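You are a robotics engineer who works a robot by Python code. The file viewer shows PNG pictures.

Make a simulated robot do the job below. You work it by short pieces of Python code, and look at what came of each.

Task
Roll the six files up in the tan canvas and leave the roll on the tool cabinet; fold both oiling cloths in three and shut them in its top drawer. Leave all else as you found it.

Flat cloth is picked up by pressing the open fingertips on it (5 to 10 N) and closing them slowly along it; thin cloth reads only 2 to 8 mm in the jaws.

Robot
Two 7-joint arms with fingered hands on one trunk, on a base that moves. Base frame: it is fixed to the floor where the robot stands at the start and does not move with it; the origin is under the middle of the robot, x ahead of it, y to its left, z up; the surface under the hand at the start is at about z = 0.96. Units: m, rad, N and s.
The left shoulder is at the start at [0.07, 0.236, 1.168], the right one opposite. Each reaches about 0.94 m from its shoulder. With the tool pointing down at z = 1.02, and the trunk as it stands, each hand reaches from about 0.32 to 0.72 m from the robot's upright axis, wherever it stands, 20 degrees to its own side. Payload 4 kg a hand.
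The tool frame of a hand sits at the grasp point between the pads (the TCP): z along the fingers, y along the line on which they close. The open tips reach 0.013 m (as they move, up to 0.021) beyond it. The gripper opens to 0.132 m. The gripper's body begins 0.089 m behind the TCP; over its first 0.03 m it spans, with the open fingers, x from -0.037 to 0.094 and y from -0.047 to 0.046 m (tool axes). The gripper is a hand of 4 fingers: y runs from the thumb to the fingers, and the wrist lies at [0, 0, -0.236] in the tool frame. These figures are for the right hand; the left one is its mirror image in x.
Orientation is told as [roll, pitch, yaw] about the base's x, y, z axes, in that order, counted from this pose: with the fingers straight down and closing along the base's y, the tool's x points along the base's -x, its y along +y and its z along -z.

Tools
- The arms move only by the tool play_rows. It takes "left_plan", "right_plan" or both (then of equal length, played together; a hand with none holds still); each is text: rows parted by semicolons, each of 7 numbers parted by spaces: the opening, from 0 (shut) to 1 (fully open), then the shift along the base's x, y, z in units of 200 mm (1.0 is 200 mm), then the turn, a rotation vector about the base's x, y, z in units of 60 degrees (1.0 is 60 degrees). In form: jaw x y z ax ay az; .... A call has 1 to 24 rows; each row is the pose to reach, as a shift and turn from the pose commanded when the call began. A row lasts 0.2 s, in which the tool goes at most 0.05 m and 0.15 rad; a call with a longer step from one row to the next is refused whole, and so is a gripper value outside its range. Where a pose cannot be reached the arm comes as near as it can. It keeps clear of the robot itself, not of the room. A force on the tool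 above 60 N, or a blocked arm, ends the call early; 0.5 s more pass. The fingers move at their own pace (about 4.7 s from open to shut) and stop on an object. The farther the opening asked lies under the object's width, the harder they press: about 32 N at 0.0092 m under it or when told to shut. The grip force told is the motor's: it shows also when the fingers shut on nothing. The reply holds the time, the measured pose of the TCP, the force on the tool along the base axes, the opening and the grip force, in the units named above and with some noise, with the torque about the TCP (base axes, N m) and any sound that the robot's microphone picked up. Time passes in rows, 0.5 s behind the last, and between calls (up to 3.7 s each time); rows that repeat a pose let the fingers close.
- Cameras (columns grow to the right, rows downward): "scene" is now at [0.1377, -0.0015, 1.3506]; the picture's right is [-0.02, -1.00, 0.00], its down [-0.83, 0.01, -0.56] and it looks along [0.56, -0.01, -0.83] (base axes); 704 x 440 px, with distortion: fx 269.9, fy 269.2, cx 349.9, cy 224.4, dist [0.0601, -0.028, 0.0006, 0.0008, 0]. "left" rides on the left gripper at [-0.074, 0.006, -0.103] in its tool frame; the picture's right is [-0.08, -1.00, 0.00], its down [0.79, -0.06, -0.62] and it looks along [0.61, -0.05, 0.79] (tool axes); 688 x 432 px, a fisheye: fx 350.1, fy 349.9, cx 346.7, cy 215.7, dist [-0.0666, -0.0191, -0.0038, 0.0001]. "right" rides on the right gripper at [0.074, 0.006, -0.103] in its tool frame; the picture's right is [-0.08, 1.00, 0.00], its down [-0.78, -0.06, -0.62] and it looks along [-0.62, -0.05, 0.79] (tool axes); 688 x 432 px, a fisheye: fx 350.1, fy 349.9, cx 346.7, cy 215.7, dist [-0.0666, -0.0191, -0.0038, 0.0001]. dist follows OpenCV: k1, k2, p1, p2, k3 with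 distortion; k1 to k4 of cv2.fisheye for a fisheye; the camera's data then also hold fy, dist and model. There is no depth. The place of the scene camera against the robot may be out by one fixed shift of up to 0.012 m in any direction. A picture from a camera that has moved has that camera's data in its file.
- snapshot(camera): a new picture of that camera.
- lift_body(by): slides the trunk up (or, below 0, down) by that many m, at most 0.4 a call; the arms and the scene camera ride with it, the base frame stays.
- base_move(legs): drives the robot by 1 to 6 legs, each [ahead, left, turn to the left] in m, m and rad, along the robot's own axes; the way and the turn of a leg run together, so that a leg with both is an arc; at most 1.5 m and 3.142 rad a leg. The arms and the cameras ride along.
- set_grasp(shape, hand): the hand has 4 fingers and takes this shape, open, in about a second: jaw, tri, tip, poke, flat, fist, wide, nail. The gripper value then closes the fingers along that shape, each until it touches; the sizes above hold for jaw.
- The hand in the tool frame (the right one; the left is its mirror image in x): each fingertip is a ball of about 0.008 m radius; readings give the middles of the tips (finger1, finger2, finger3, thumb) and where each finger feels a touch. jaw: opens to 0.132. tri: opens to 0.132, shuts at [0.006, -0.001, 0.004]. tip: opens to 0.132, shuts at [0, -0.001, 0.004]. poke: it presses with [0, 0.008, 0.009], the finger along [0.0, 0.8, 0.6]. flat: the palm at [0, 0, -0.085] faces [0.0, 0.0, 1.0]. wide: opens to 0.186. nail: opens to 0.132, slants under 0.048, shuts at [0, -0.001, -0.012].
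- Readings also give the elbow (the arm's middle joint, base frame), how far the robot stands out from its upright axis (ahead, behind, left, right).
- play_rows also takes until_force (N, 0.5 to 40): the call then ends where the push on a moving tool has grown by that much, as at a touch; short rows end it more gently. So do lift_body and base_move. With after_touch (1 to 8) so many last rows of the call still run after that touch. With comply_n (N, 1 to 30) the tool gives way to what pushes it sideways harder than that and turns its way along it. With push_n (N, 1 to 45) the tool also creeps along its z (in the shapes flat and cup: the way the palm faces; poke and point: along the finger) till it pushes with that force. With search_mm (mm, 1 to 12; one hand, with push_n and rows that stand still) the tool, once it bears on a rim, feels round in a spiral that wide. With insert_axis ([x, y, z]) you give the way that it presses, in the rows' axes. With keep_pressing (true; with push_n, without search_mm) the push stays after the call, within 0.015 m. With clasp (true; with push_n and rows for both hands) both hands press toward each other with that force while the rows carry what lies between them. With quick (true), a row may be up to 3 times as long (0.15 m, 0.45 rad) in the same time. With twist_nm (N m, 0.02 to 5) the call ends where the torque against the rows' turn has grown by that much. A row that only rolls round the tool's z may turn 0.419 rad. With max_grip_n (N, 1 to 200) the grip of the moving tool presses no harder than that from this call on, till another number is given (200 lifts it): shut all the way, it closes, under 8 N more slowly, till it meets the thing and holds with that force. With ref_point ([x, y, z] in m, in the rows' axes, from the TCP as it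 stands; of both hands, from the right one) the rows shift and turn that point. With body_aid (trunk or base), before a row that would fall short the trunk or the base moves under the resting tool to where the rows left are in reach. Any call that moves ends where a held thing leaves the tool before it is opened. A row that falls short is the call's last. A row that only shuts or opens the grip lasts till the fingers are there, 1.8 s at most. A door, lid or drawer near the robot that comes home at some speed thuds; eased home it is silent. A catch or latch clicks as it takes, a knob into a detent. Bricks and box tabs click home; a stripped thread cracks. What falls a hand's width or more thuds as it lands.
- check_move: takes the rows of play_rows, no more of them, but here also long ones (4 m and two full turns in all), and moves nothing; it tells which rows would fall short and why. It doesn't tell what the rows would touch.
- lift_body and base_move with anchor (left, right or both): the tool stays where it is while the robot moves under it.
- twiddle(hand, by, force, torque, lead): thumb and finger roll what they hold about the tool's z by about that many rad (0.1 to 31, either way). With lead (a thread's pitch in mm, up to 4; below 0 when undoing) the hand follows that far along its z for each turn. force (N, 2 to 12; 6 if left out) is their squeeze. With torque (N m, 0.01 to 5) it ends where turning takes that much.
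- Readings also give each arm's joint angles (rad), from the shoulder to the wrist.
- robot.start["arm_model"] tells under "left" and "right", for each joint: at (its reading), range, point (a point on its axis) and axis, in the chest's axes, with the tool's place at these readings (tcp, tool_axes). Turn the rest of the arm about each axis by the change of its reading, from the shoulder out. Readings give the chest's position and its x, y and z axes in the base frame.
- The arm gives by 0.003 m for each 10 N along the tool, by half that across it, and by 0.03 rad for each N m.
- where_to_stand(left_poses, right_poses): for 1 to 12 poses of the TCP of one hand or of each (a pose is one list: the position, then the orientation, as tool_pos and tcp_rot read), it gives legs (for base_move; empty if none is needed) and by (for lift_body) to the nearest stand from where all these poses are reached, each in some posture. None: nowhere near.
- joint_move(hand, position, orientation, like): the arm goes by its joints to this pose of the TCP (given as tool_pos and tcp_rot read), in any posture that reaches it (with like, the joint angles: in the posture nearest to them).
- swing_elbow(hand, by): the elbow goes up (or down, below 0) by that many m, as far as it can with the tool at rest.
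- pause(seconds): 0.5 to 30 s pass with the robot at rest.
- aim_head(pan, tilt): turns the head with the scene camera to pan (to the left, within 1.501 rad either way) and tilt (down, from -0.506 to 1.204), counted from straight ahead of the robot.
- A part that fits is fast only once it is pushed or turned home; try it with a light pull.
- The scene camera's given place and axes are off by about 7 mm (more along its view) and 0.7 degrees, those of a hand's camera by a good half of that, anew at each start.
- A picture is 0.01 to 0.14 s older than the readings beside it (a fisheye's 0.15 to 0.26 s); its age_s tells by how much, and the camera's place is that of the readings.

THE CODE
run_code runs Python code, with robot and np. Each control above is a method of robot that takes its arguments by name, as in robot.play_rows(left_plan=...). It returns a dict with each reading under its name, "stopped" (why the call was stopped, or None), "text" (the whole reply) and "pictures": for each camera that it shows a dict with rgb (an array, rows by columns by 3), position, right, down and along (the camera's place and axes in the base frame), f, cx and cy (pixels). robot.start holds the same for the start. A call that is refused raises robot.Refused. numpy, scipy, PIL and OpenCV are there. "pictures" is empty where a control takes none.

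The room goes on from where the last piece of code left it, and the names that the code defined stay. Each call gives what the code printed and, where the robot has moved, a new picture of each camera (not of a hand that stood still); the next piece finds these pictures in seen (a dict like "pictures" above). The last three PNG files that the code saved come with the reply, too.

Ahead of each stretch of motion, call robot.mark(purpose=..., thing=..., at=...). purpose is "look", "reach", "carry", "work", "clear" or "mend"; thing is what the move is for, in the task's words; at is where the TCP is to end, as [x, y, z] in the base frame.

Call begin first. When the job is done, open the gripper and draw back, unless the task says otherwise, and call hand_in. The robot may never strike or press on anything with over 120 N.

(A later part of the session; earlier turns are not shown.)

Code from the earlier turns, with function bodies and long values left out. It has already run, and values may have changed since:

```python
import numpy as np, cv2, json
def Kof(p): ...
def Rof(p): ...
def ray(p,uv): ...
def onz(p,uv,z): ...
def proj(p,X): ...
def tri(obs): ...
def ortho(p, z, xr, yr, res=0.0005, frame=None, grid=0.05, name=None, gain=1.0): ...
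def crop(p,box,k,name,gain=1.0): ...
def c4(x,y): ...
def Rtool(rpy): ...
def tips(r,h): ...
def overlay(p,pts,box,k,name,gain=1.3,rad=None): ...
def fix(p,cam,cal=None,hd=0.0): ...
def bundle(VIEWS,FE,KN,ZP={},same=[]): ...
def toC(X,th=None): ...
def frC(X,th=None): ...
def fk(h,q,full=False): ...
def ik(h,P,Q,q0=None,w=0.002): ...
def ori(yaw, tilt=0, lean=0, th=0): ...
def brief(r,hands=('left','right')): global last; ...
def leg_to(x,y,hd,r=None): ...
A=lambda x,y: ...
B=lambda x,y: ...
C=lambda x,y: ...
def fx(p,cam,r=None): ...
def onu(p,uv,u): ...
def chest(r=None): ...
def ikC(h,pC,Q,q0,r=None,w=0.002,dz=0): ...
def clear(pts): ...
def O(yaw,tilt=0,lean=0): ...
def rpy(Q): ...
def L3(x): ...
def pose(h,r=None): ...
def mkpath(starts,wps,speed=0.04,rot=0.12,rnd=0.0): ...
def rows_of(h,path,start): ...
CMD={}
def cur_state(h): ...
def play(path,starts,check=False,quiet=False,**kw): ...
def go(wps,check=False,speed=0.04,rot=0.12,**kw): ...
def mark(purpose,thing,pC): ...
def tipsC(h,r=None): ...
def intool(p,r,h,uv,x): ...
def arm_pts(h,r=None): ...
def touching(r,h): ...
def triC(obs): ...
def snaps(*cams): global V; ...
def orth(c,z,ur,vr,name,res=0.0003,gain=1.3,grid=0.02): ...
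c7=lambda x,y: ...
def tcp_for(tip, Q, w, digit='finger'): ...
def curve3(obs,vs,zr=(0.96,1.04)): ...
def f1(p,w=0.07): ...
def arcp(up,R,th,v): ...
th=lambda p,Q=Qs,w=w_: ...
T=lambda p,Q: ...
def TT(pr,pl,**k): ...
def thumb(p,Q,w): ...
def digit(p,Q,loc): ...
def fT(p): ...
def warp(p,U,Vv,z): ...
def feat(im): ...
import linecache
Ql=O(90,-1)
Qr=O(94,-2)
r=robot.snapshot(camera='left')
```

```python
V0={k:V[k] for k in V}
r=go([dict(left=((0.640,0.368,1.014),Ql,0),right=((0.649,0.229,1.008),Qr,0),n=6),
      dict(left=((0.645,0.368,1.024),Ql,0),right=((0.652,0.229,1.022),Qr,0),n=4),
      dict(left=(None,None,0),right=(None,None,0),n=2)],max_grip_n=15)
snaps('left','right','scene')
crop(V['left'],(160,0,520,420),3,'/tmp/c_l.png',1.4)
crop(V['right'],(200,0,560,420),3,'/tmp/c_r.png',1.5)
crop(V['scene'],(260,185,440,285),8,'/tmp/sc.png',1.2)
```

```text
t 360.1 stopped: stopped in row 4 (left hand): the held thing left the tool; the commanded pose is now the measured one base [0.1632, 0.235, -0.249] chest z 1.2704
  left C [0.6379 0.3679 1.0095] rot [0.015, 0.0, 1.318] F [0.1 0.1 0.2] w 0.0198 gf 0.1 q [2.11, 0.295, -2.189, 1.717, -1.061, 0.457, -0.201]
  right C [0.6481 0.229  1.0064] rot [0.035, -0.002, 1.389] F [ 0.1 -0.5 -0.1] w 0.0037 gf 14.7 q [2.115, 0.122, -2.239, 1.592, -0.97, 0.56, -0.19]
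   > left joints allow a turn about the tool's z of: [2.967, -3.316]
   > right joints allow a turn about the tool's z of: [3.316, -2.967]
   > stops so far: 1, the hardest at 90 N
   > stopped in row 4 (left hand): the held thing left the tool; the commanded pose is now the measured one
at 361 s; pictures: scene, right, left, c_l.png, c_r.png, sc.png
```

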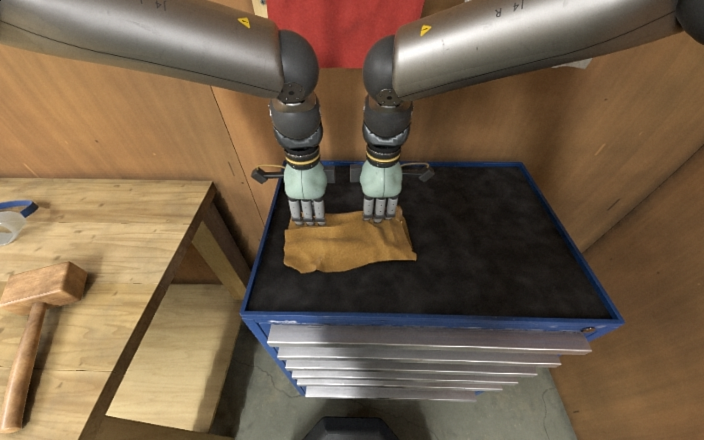

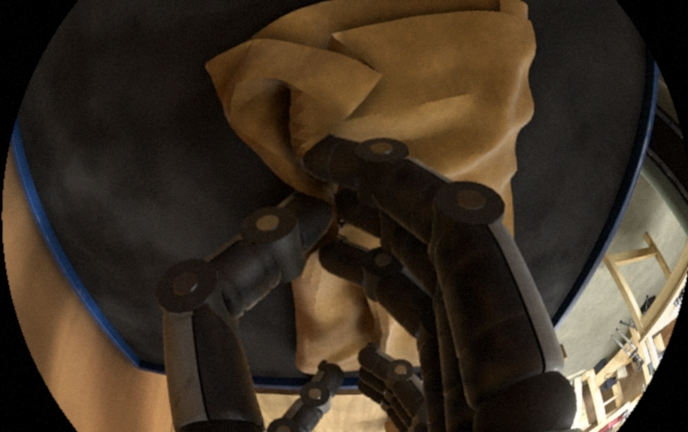

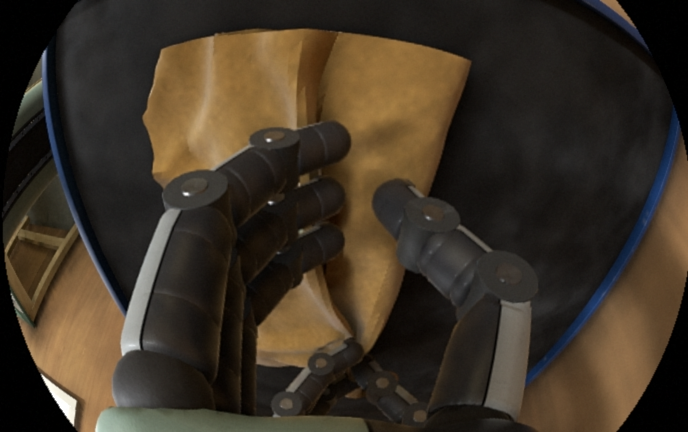

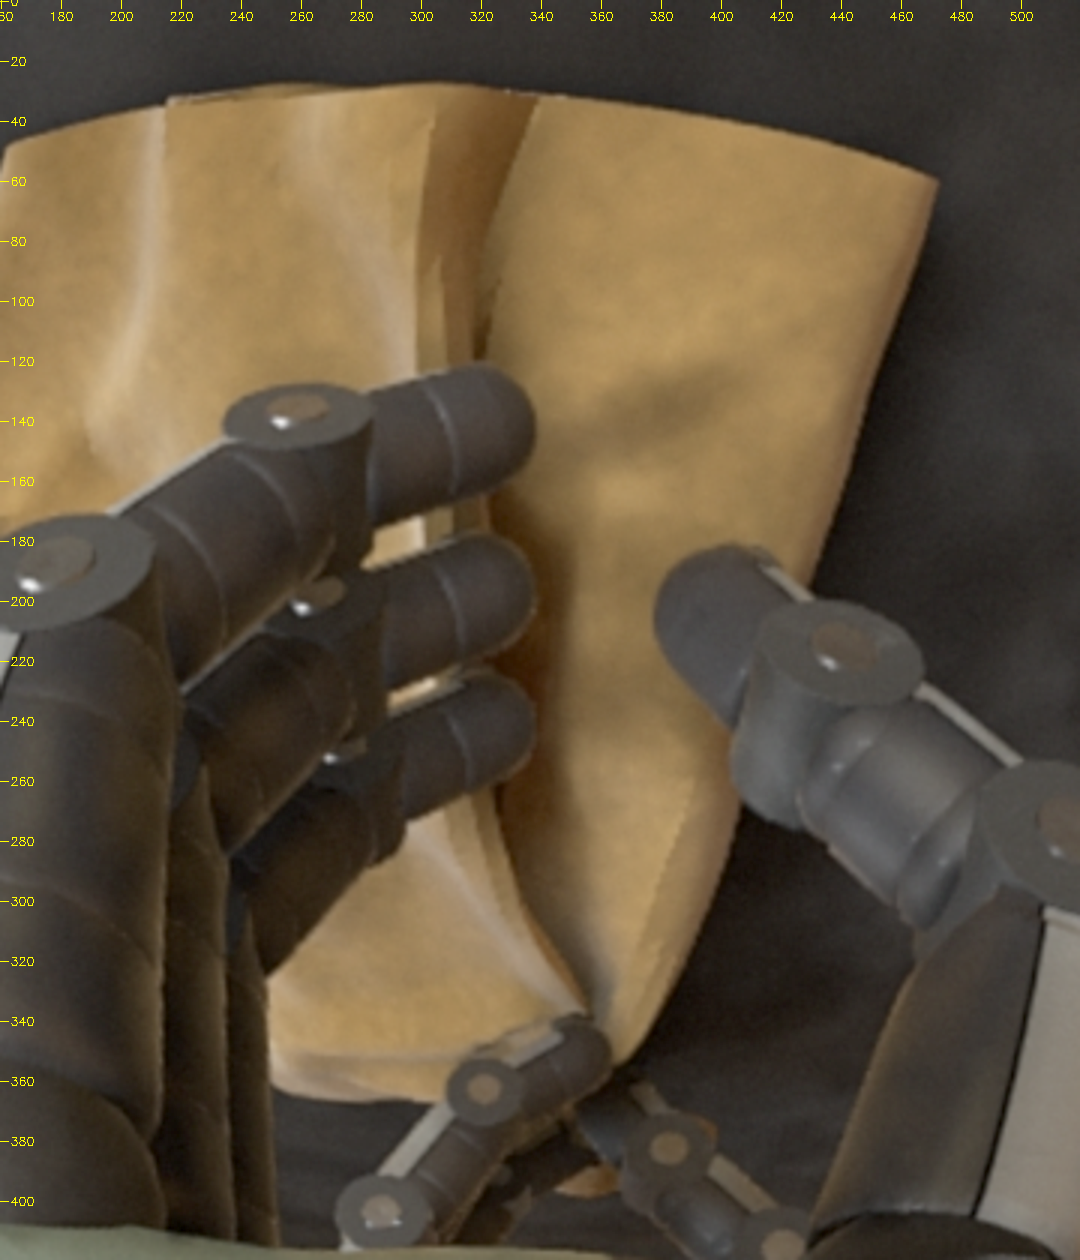

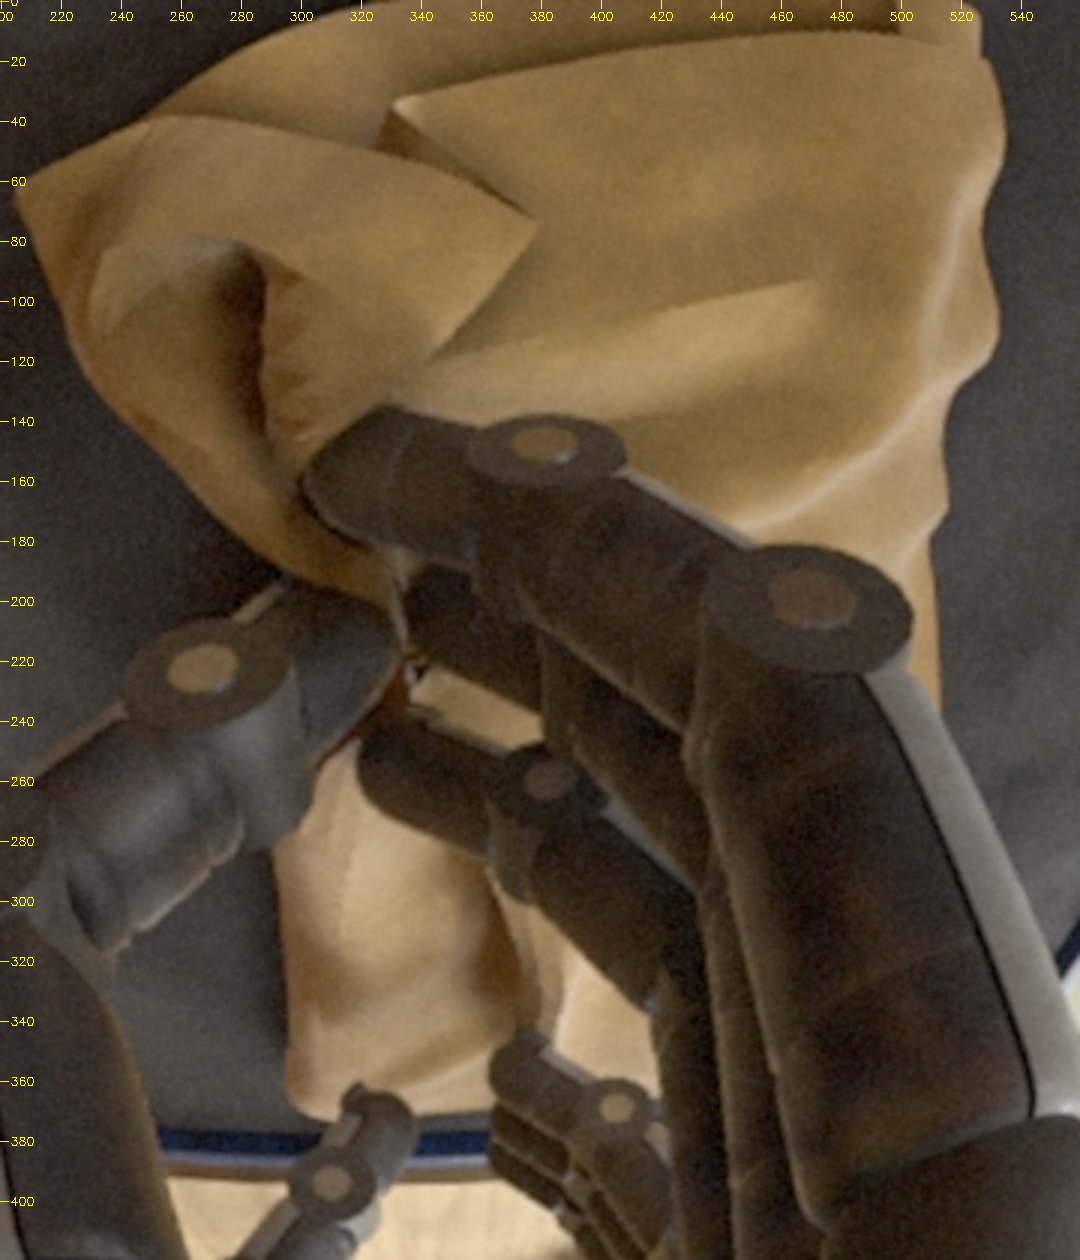

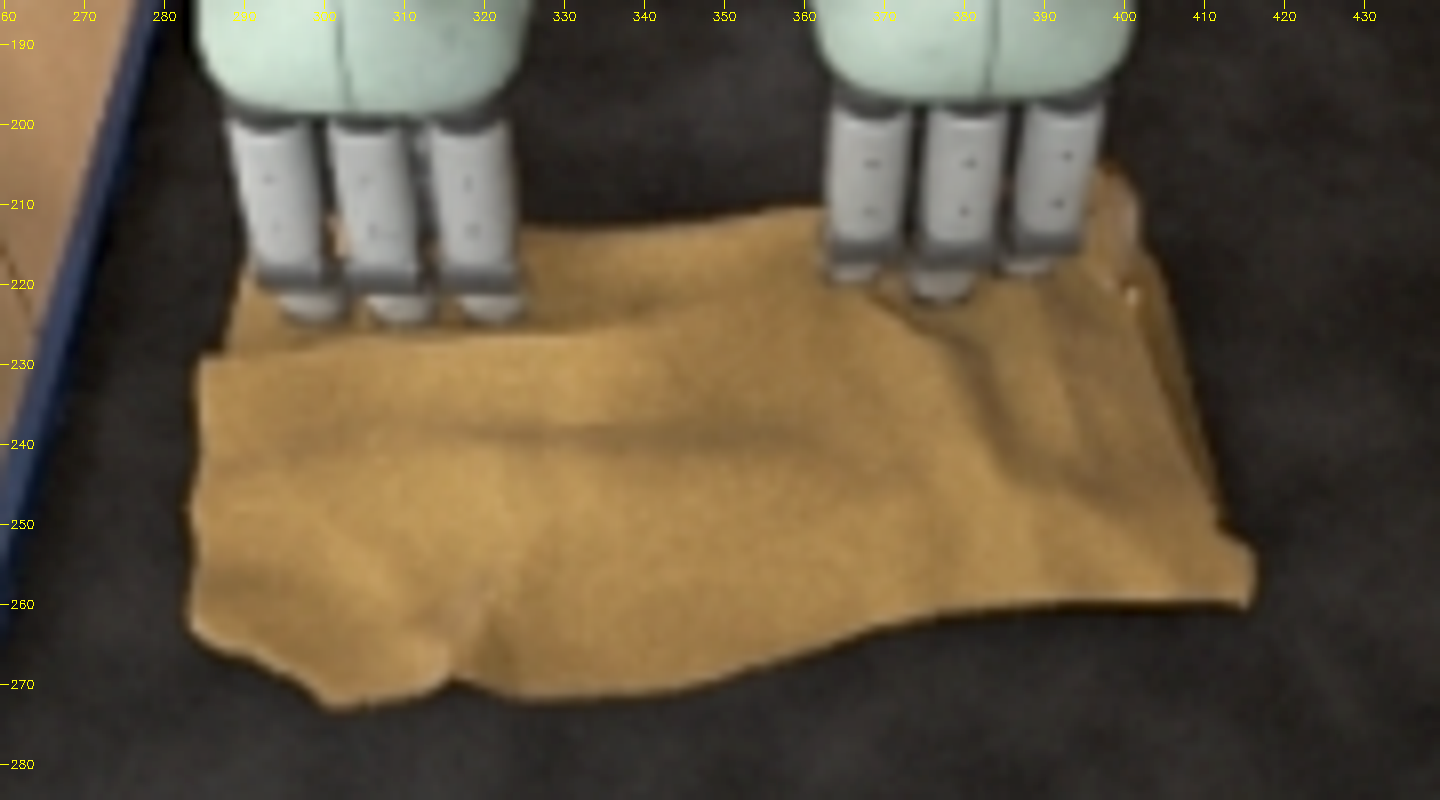

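```python
CMD.clear()
mark('mend','tan canvas',(0.54,0.298,1.07))
pl,_=pose('left');pr,_=pose('right')
wps=[dict(left=(pl+[0,0,0.008],Ql,0.03),right=(pr+[-0.004,0,0.002],Qr,0.022),n=4),
     dict(left=((0.62,0.372,1.05),O(100,0),0.045),right=((0.63,0.225,1.05),O(84,0),0.04),n=3),
     dict(left=((0.58,0.385,1.07),O(140,0),0.052),right=((0.585,0.205,1.07),O(42,0),0.052)),
     dict(left=((0.54,0.375,1.075),O(180,0),0.052),right=((0.54,0.215,1.075),O(0,0),0.052))]
r=go(wps,rot=0.14)
snaps('left','right','scene')
orth('right',0.97,(0.46,0.74),(0.11,0.40),'/tmp/or.png',res=0.0003,gain=1.4)
orth('left',0.97,(0.46,0.74),(0.18,0.47),'/tmp/ol.png',res=0.0003,gain=1.4)
crop(V['scene'],(260,185,440,295),8,'/tmp/sc.png',1.2)
```

```text
t 364.9 stopped: None base [0.1633, 0.235, -0.249] chest z 1.2706
  left C [0.5402 0.3757 1.0753] rot [-0.002, -0.001, 2.895] F [-0.1  0.1  0.2] w 0.0508 gf 0.0 q [2.206, 0.476, -1.944, 2.087, -1.239, 0.452, 1.583]
  right C [0.5398 0.2146 1.0749] rot [-0.003, 0.002, -0.252] F [-0.1 -0.7  0.1] w 0.0502 gf 0.1 q [2.185, 0.349, -1.909, 2.021, -1.216, 0.466, 1.656]
   > left joints allow a turn about the tool's z of: [4.712, -1.396]
   > right joints allow a turn about the tool's z of: [1.396, -4.887]
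   > stops so far: 1, the hardest at 90 N
at 365 s; pictures: scene, right, left, or.png, ol.png, sc.png
```

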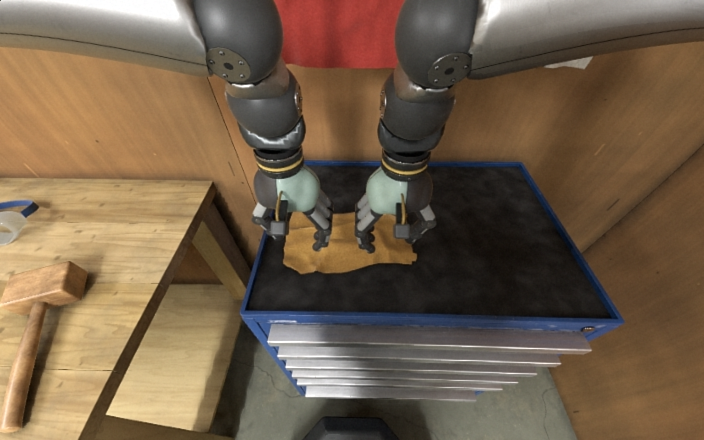

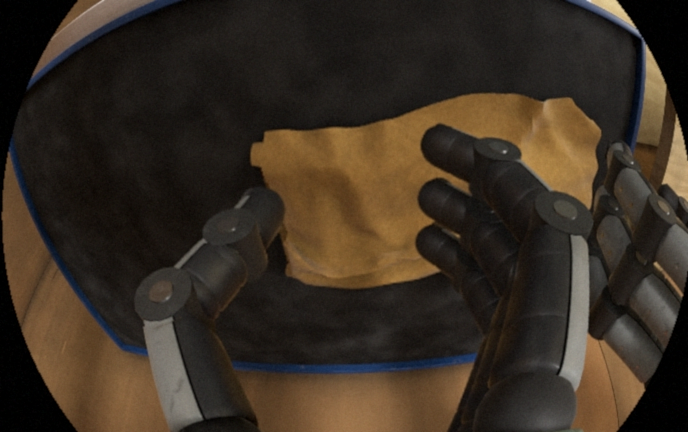

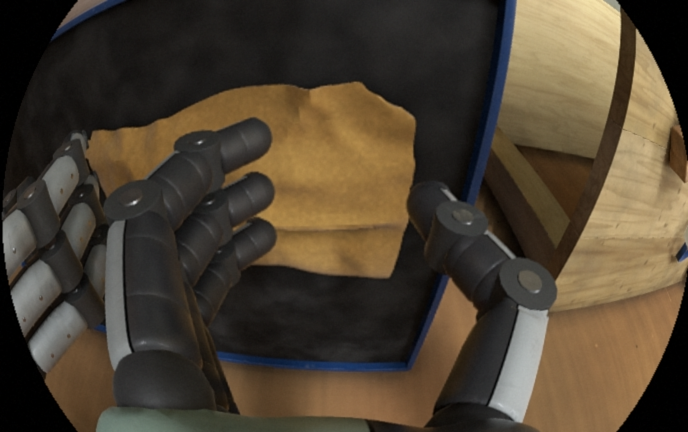

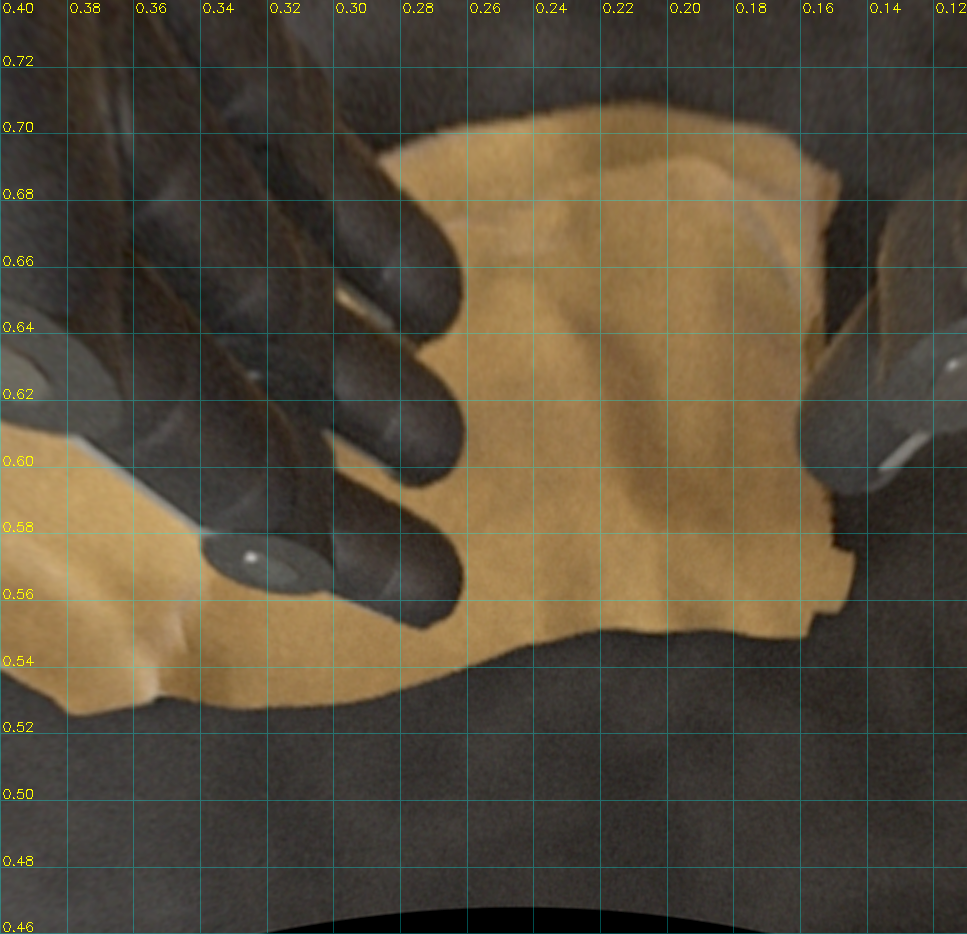

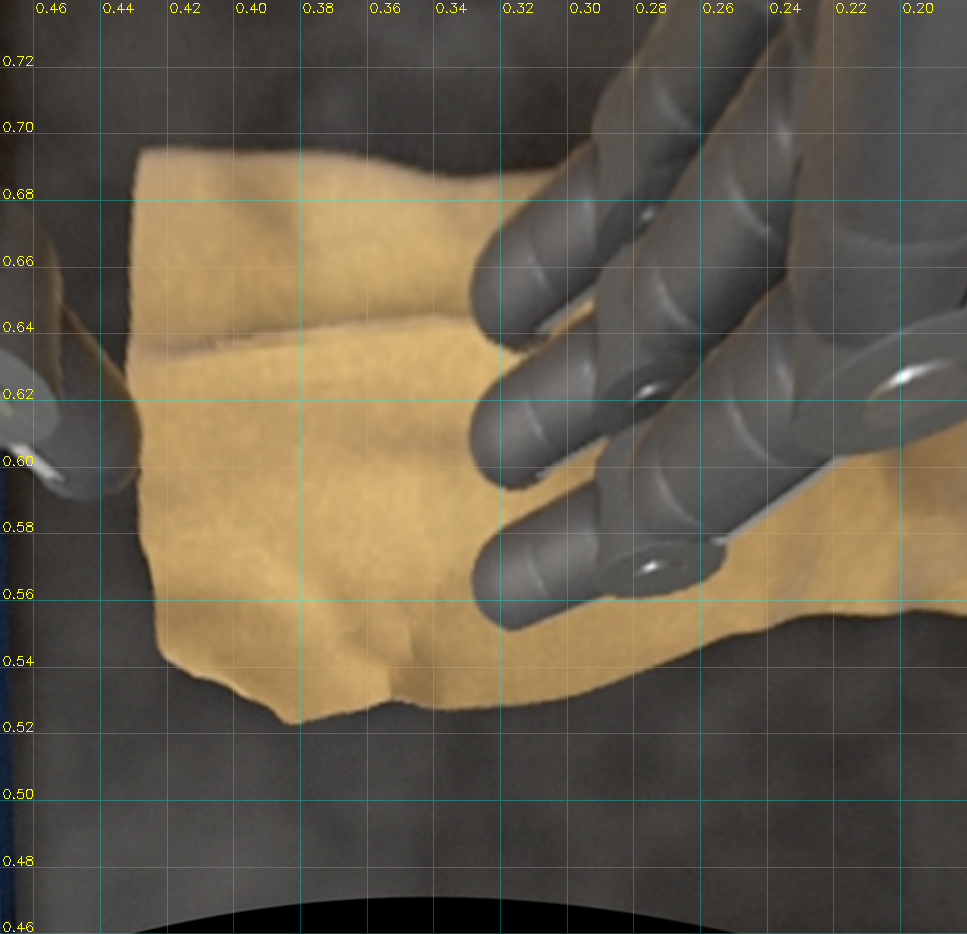

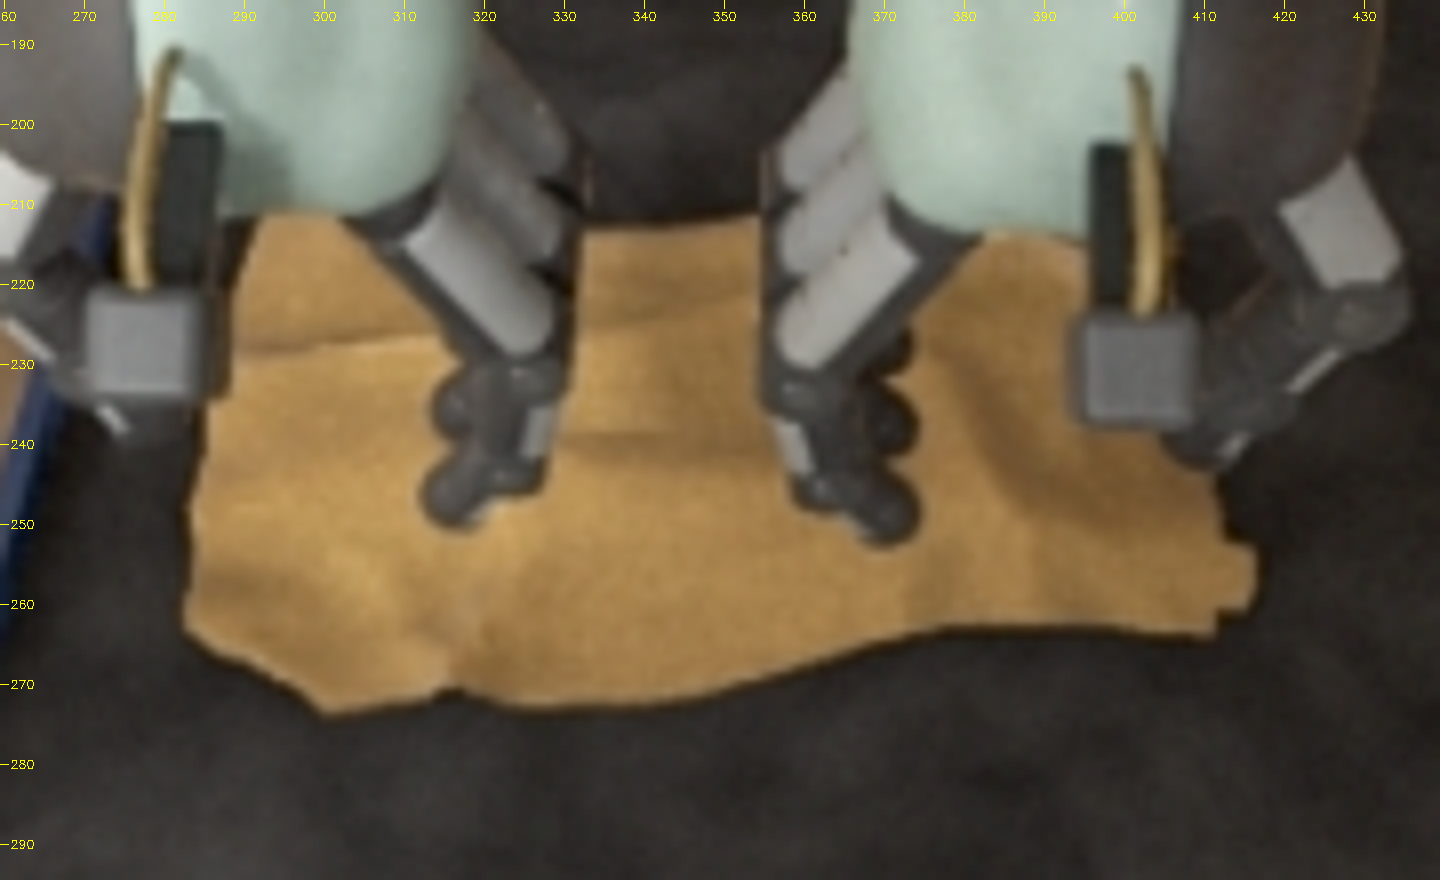

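```python
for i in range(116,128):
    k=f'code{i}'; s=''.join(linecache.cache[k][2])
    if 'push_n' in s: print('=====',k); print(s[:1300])
for u,t in ((0.78,10),(0.78,15),(0.80,12),(0.80,16),(0.80,20),(0.82,20)):
    q,e,er,pts=ikC('left',[u,0.366,0.976],O(180,t),np.array(last['left_joint angles']))
    print(u,t,round(e,4),round(clear(pts),3),pts[3:6].round(3).tolist())
```

```text
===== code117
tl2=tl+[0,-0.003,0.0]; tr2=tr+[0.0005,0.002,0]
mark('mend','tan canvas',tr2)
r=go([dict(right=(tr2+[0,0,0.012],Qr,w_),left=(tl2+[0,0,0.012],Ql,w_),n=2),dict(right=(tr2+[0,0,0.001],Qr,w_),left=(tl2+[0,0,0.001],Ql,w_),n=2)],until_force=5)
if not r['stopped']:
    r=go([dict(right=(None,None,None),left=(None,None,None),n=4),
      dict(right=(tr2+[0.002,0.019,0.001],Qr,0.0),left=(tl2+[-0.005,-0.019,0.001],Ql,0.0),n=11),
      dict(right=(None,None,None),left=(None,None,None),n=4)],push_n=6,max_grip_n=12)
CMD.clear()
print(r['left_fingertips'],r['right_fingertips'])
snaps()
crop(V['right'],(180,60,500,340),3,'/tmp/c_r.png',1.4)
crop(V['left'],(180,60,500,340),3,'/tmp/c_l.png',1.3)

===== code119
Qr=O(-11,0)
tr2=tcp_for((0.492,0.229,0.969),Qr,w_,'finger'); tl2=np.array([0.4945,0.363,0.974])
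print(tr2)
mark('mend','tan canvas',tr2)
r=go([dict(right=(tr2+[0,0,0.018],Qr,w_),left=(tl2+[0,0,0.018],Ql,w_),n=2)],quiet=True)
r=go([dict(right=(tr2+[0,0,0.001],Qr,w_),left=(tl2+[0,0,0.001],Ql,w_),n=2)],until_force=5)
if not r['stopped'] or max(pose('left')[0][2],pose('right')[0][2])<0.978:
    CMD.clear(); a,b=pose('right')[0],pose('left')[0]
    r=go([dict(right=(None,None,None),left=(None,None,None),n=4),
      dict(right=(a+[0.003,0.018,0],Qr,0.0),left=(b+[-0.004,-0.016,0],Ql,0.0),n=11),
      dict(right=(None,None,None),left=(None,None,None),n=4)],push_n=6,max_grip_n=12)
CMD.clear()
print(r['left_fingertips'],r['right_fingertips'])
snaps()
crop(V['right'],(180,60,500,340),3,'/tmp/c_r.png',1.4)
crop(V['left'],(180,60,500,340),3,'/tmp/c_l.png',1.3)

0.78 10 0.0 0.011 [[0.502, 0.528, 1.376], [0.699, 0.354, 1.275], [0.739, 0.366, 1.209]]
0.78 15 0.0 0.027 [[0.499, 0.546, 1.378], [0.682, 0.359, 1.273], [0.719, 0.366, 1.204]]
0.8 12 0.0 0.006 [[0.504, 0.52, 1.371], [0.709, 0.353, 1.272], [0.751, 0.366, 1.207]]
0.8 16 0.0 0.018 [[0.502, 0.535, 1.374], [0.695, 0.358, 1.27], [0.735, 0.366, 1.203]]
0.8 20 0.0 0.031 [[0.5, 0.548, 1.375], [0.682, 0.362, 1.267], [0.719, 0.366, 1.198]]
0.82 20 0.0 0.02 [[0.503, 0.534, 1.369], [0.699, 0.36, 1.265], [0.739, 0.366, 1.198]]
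at 365 s; pictures: none, as the robot has not moved
```

```python
Ql=O(180,0);Qr=O(0,0);w_=0.05
mark('mend','tan canvas',(0.555,0.29,0.976))
r=go([dict(left=((0.548,0.373,0.995),Ql,w_),right=((0.564,0.205,0.995),Qr,w_),s=0.025)],quiet=True)
r=go([dict(left=((0.548,0.373,0.9755),Ql,w_),right=((0.564,0.205,0.977),Qr,w_),n=3)],until_force=5)
CMD.clear()
print(tipsC('left'),tipsC('right'))
```

```text
t 367.9 stopped: stopped in row 3 (right hand): the force on the tool changed by as much as was asked; the commanded pose now lies on the row's line, as far along as the tool got base [0.1633, 0.235, -0.249] chest z 1.2698
  left C [0.5486 0.3734 0.988 ] rot [-0.003, -0.003, 2.892] F [-0.1 -0.1  0.1] w 0.0496 gf 0.0 q [2.039, 0.438, -2.037, 2.063, -1.154, 0.255, 1.578]
  right C [0.5659 0.2057 0.9894] rot [-0.002, 0.002, -0.248] F [ 0.1 -0.7  1.3] w 0.0499 gf 0.1 q [2.028, 0.328, -2.028, 1.953, -1.136, 0.29, 1.588]
   > left joints allow a turn about the tool's z of: [4.712, -1.396]
   > right joints allow a turn about the tool's z of: [1.396, -4.712]
   > stops so far: 1, the hardest at 90 N
   > stopped in row 3 (right hand): the force on the tool changed by as much as was asked; the commanded pose now lies on the row's line, as far along as the tool got
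[[0.5257 0.3403 0.9833]
 [0.5483 0.3406 0.9828]
 [0.5728 0.3402 0.9832]
 [0.5485 0.4081 0.9841]] [[0.5427 0.2388 0.9843]
 [0.5656 0.239  0.9849]
 [0.5887 0.2394 0.9842]
 [0.5663 0.1712 0.9853]]
at 368 s; pictures: scene, right, left
```

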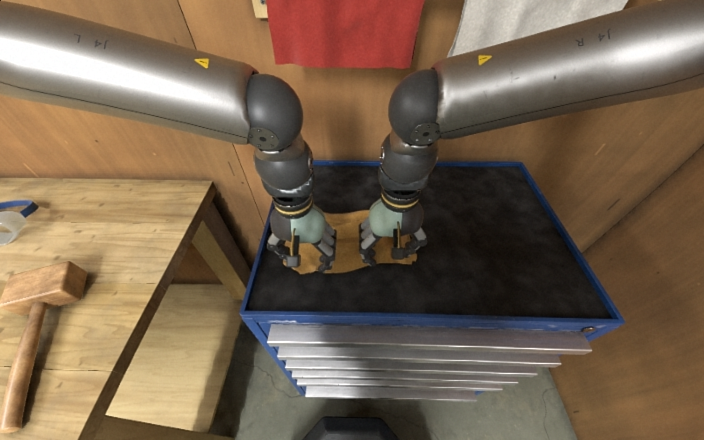

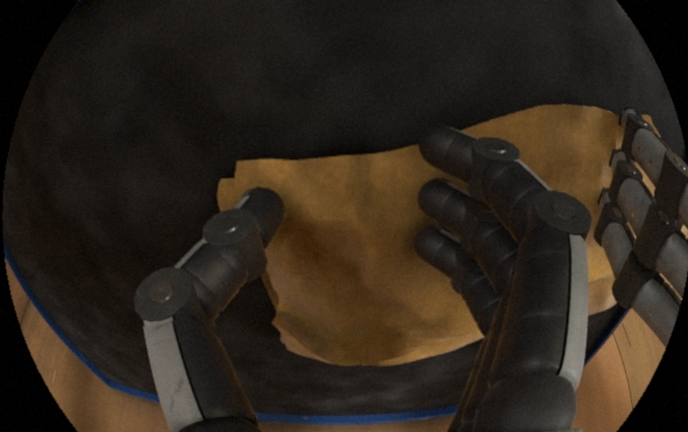

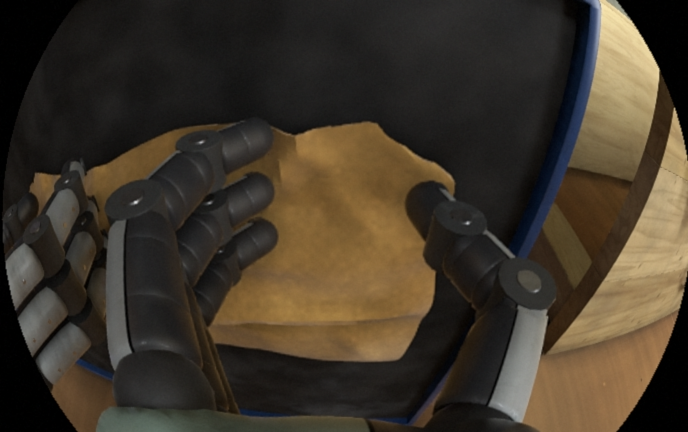

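```python
Qr2=O(0,0,17)
tr=tcp_for((0.565,0.170,0.972),Qr2,w_,'thumb'); print(tr)
r=go([dict(left=((0.545,0.373,0.984),Ql,w_),right=(tr+[0,0,0.009],Qr2,w_),n=3)],quiet=True)
r=go([dict(left=((0.543,0.373,0.9755),Ql,w_),right=(tr+[0,0,0.0],Qr2,w_),n=2)],until_force=5)
CMD.clear()
print(tipsC('left'),tipsC('right'))
```

```text
[0.565  0.2012 0.9847]
t 370.4 stopped: None base [0.1633, 0.235, -0.249] chest z 1.27
  left C [0.543  0.3728 0.9758] rot [0.003, 0.0, 2.892] F [-0.2 -0.   0.4] w 0.0496 gf 0.1 q [2.014, 0.443, -2.042, 2.082, -1.141, 0.215, 1.592]
  right C [0.5633 0.2002 0.9844] rot [0.3, -0.002, -0.256] F [ 0.2 -0.4  0.4] w 0.0499 gf 0.1 q [1.948, 0.627, -2.0, 2.07, -0.946, 0.206, 1.468]
   > left joints allow a turn about the tool's z of: [4.712, -1.396]
   > right joints allow a turn about the tool's z of: [1.571, -4.538]
   > stops so far: 1, the hardest at 90 N
[[0.5202 0.3397 0.9712]
 [0.5428 0.34   0.9708]
 [0.5673 0.3396 0.9713]
 [0.543  0.4075 0.9717]] [[0.5404 0.2335 0.9893]
 [0.5633 0.2333 0.99  ]
 [0.5864 0.2337 0.9895]
 [0.5634 0.1685 0.9702]]
at 370 s; pictures: scene, right, left
```

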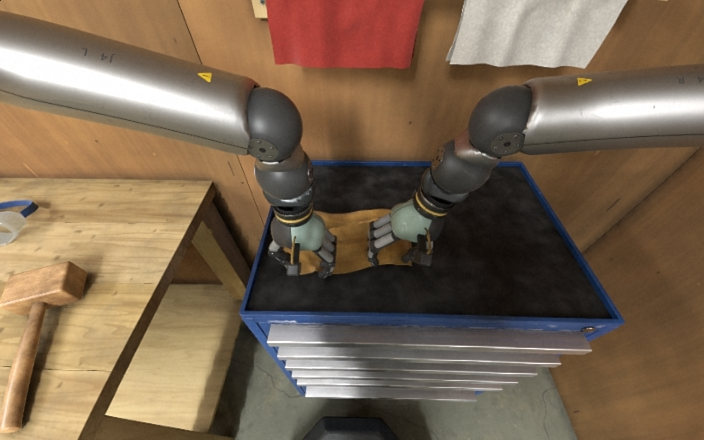

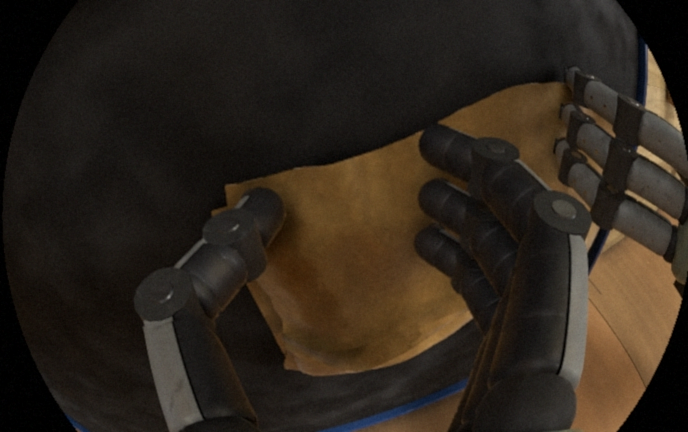

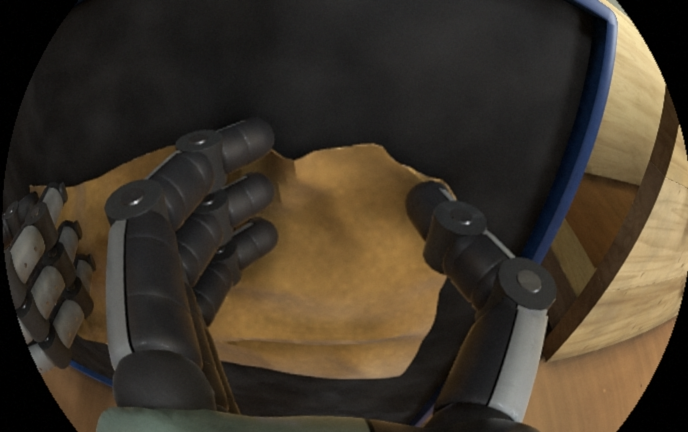

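```python
pl,_=pose('left');pr,_=pose('right')
mark('mend','tan canvas',(0.52,0.29,0.976))
r=go([dict(left=(pl,Ql,w_),right=(pr,Qr2,w_),n=3),
      dict(left=(pl+[-0.022,0,0],Ql,w_),right=(pr+[-0.046,0,0],Qr2,w_),n=6)],push_n=4)
CMD.clear()
snaps('left','right','scene')
orth('right',0.965,(0.46,0.74),(0.11,0.40),'/tmp/or.png',res=0.0003,gain=1.4)
orth('left',0.965,(0.46,0.74),(0.18,0.47),'/tmp/ol.png',res=0.0003,gain=1.4)
crop(V['scene'],(260,185,450,305),7,'/tmp/sc.png',1.2)
```

```text
t 372.7 stopped: None base [0.1633, 0.235, -0.249] chest z 1.27
  left C [0.5212 0.3725 0.9733] rot [0.0, 0.002, 2.892] F [0.6 0.1 3. ] w 0.0502 gf 0.1 q [2.009, 0.45, -2.026, 2.152, -1.147, 0.187, 1.651]
  right C [0.5172 0.2016 0.983 ] rot [0.29, -0.003, -0.246] F [ 0.9 -0.6  5.7] w 0.0487 gf 0.1 q [1.946, 0.653, -1.976, 2.22, -0.965, 0.136, 1.564]
   > left joints allow a turn about the tool's z of: [4.712, -1.396]
   > right joints allow a turn about the tool's z of: [1.396, -4.712]
   > stops so far: 1, the hardest at 90 N
at 373 s; pictures: scene, right, left, or.png, ol.png, sc.png
```

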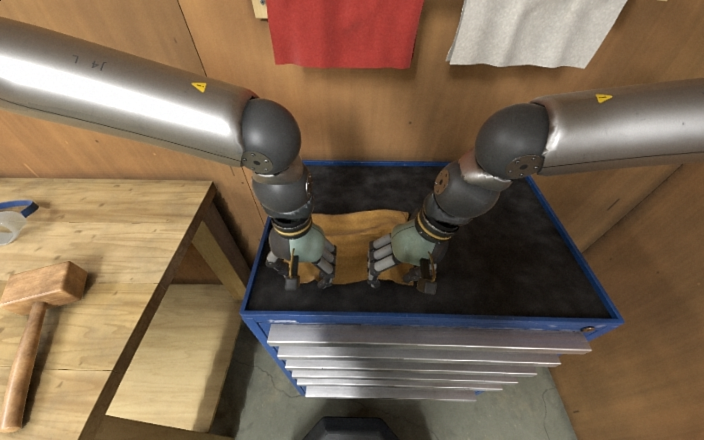

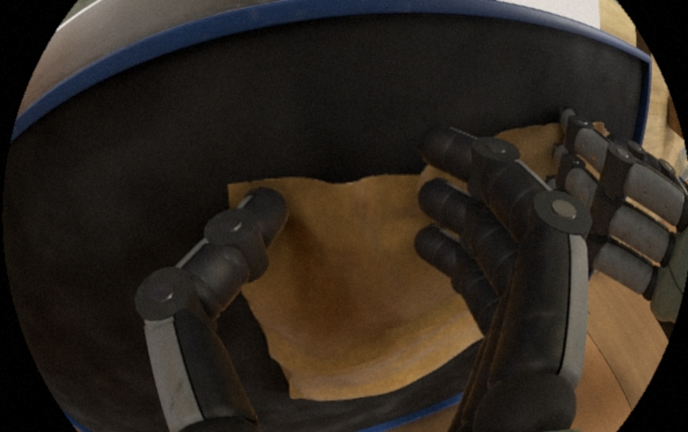

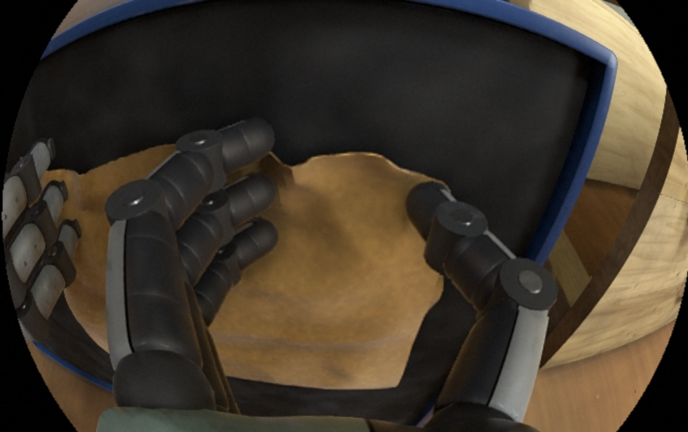

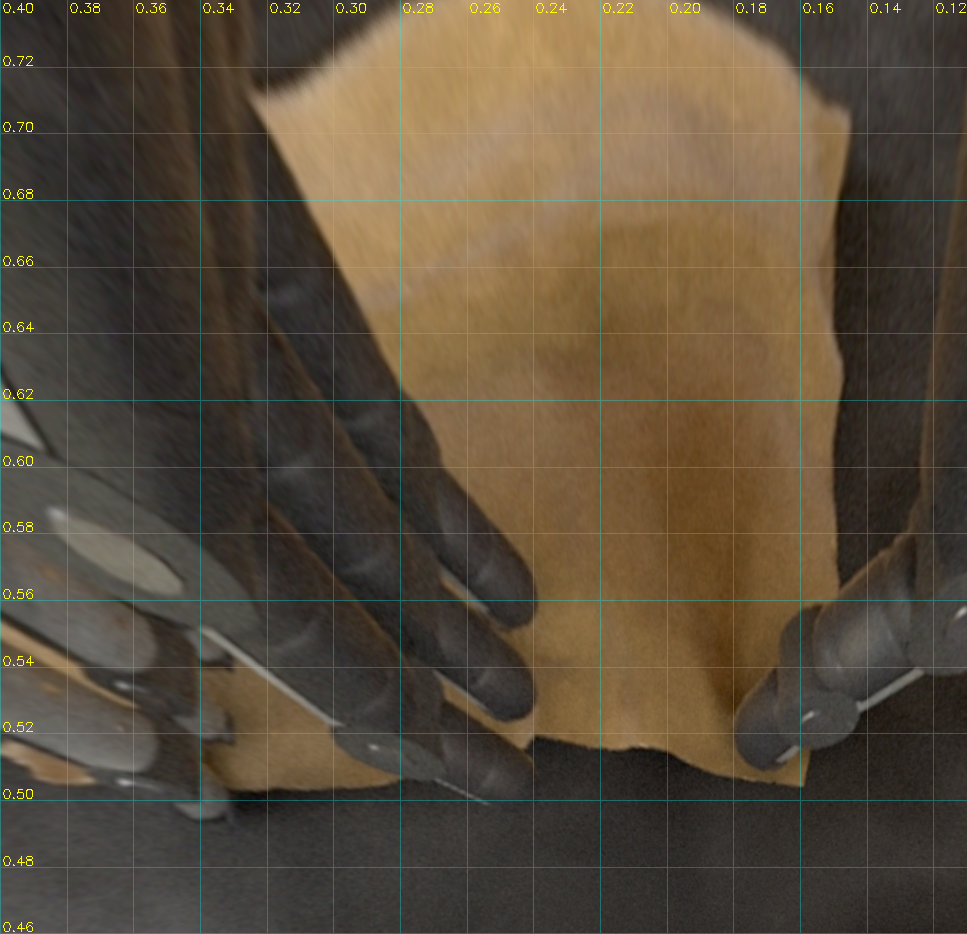

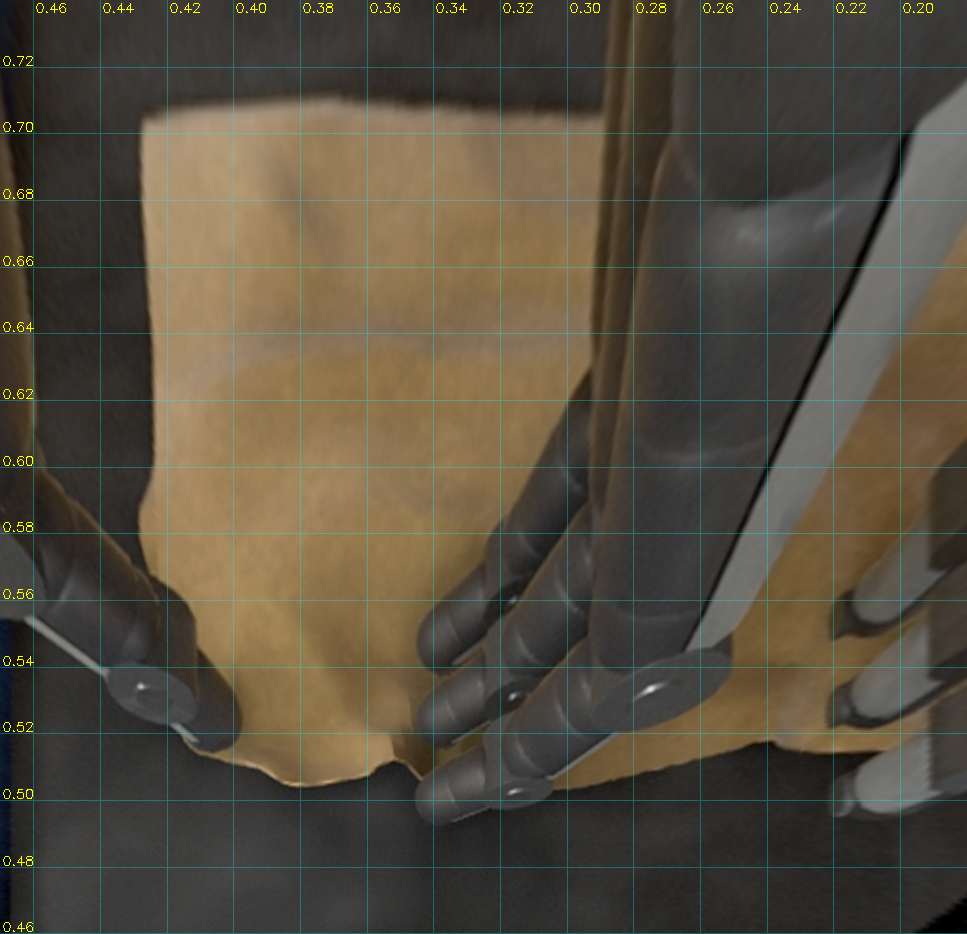

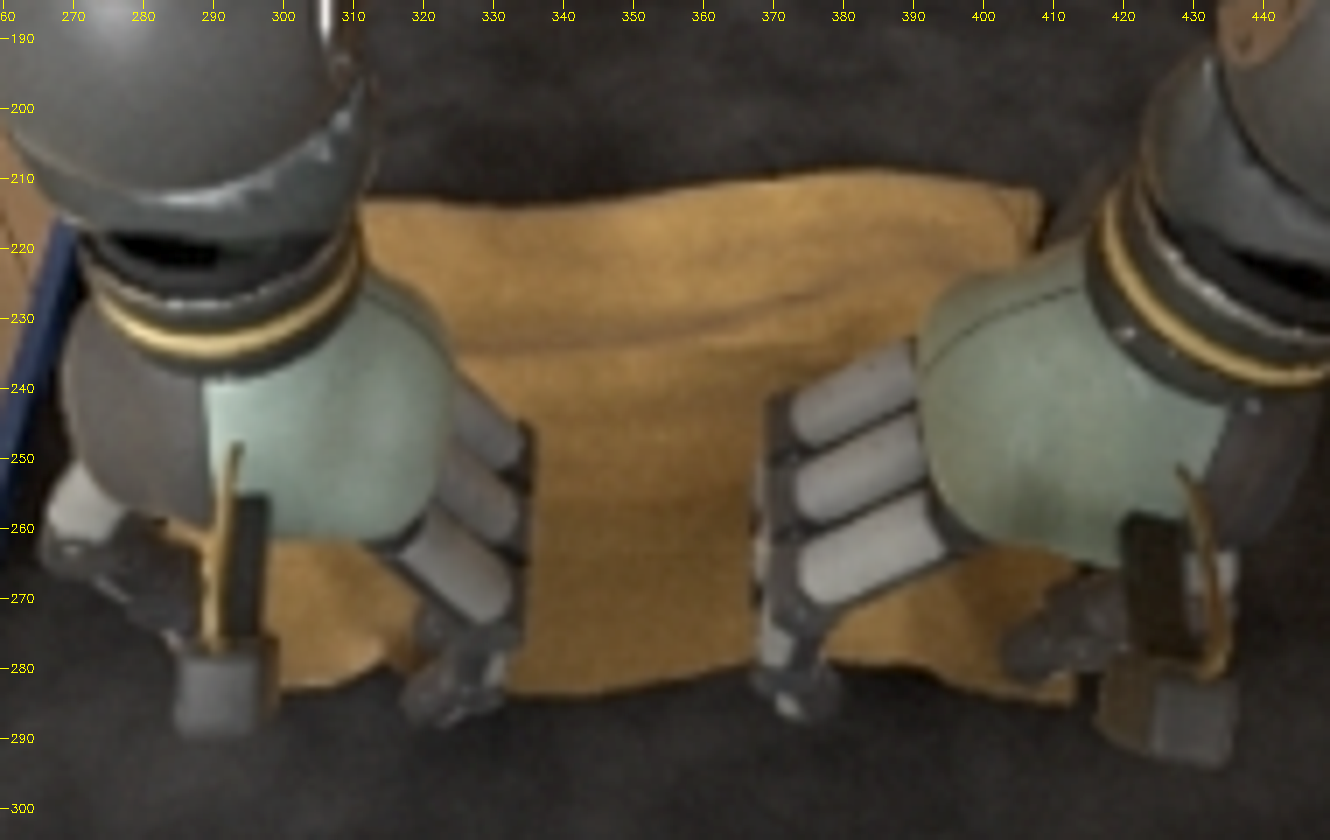

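```python
Qr=O(-10,0)
th=tipsC('right')[3]
tr=tcp_for((th[0],th[1],0.9715),Qr,w_,'thumb'); print(tr)
Qm=O(-5,0,8); tm=tcp_for((th[0],th[1],0.9712),Qm,w_,'thumb')
r=go([dict(right=(tm,Qm,w_),n=2),dict(right=(tr,Qr,w_),n=2)],until_force=8)
CMD.clear(); a,b=pose('right')[0],pose('left')[0]; print(a,b,tipsC('right'))
if a[2]<0.978:
    r=go([dict(right=(a,Qr,w_),left=(b,Ql,w_),n=4),
      dict(right=(a+[0.003,0.018,0],Qr,0.0),left=(b+[0,-0.018,0],Ql,0.0),n=11),
      dict(right=(None,None,None),left=(None,None,None),n=4)],push_n=6,max_grip_n=12)
CMD.clear()
snaps()
crop(V['right'],(180,60,500,340),3,'/tmp/c_r.png',1.4)
crop(V['left'],(180,60,500,340),3,'/tmp/c_l.png',1.3)
```

```text
[0.5234 0.2034 0.9745]
t 374.1 stopped: None base [0.1633, 0.235, -0.249] chest z 1.2699
  right C [0.5224 0.2038 0.973 ] rot [0.007, 0.005, -0.426] F [ 0.2 -0.   2. ] w 0.0521 gf 6.7 q [1.967, 0.374, -1.97, 2.098, -1.164, 0.197, 1.868]
   > right joints allow a turn about the tool's z of: [1.047, -5.061]
   > stops so far: 1, the hardest at 90 N
[0.5224 0.2038 0.973 ] [0.5208 0.3731 0.9733] [[0.5054 0.2405 0.9682]
 [0.528  0.2367 0.9688]
 [0.5508 0.2329 0.968 ]
 [0.515  0.1674 0.9688]]
t 378.4 stopped: None base [0.1633, 0.235, -0.249] chest z 1.2701
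  left C [0.5205 0.3539 0.9718] rot [0.007, 0.004, 2.892] F [ 0.3 -0.7  7.8] w 0.005 gf 11.9 q [1.99, 0.405, -2.005, 2.128, -1.145, 0.187, 1.679]
  right C [0.5261 0.223  0.9717] rot [0.0, 0.0, -0.424] F [-0.6 -0.4  8.4] w 0.0059 gf 12.0 q [1.953, 0.309, -1.957, 2.047, -1.173, 0.202, 1.883]
   > left_mean force: [0.1, -1.01, 7.05]
   > right_mean force: [-0.13, 0.28, 7.25]
   > left joints allow a turn about the tool's z of: [4.712, -1.396]
   > right joints allow a turn about the tool's z of: [1.047, -5.061]
   > stops so far: 1, the hardest at 90 N
at 378 s; pictures: scene, right, left, c_r.png, c_l.png
```

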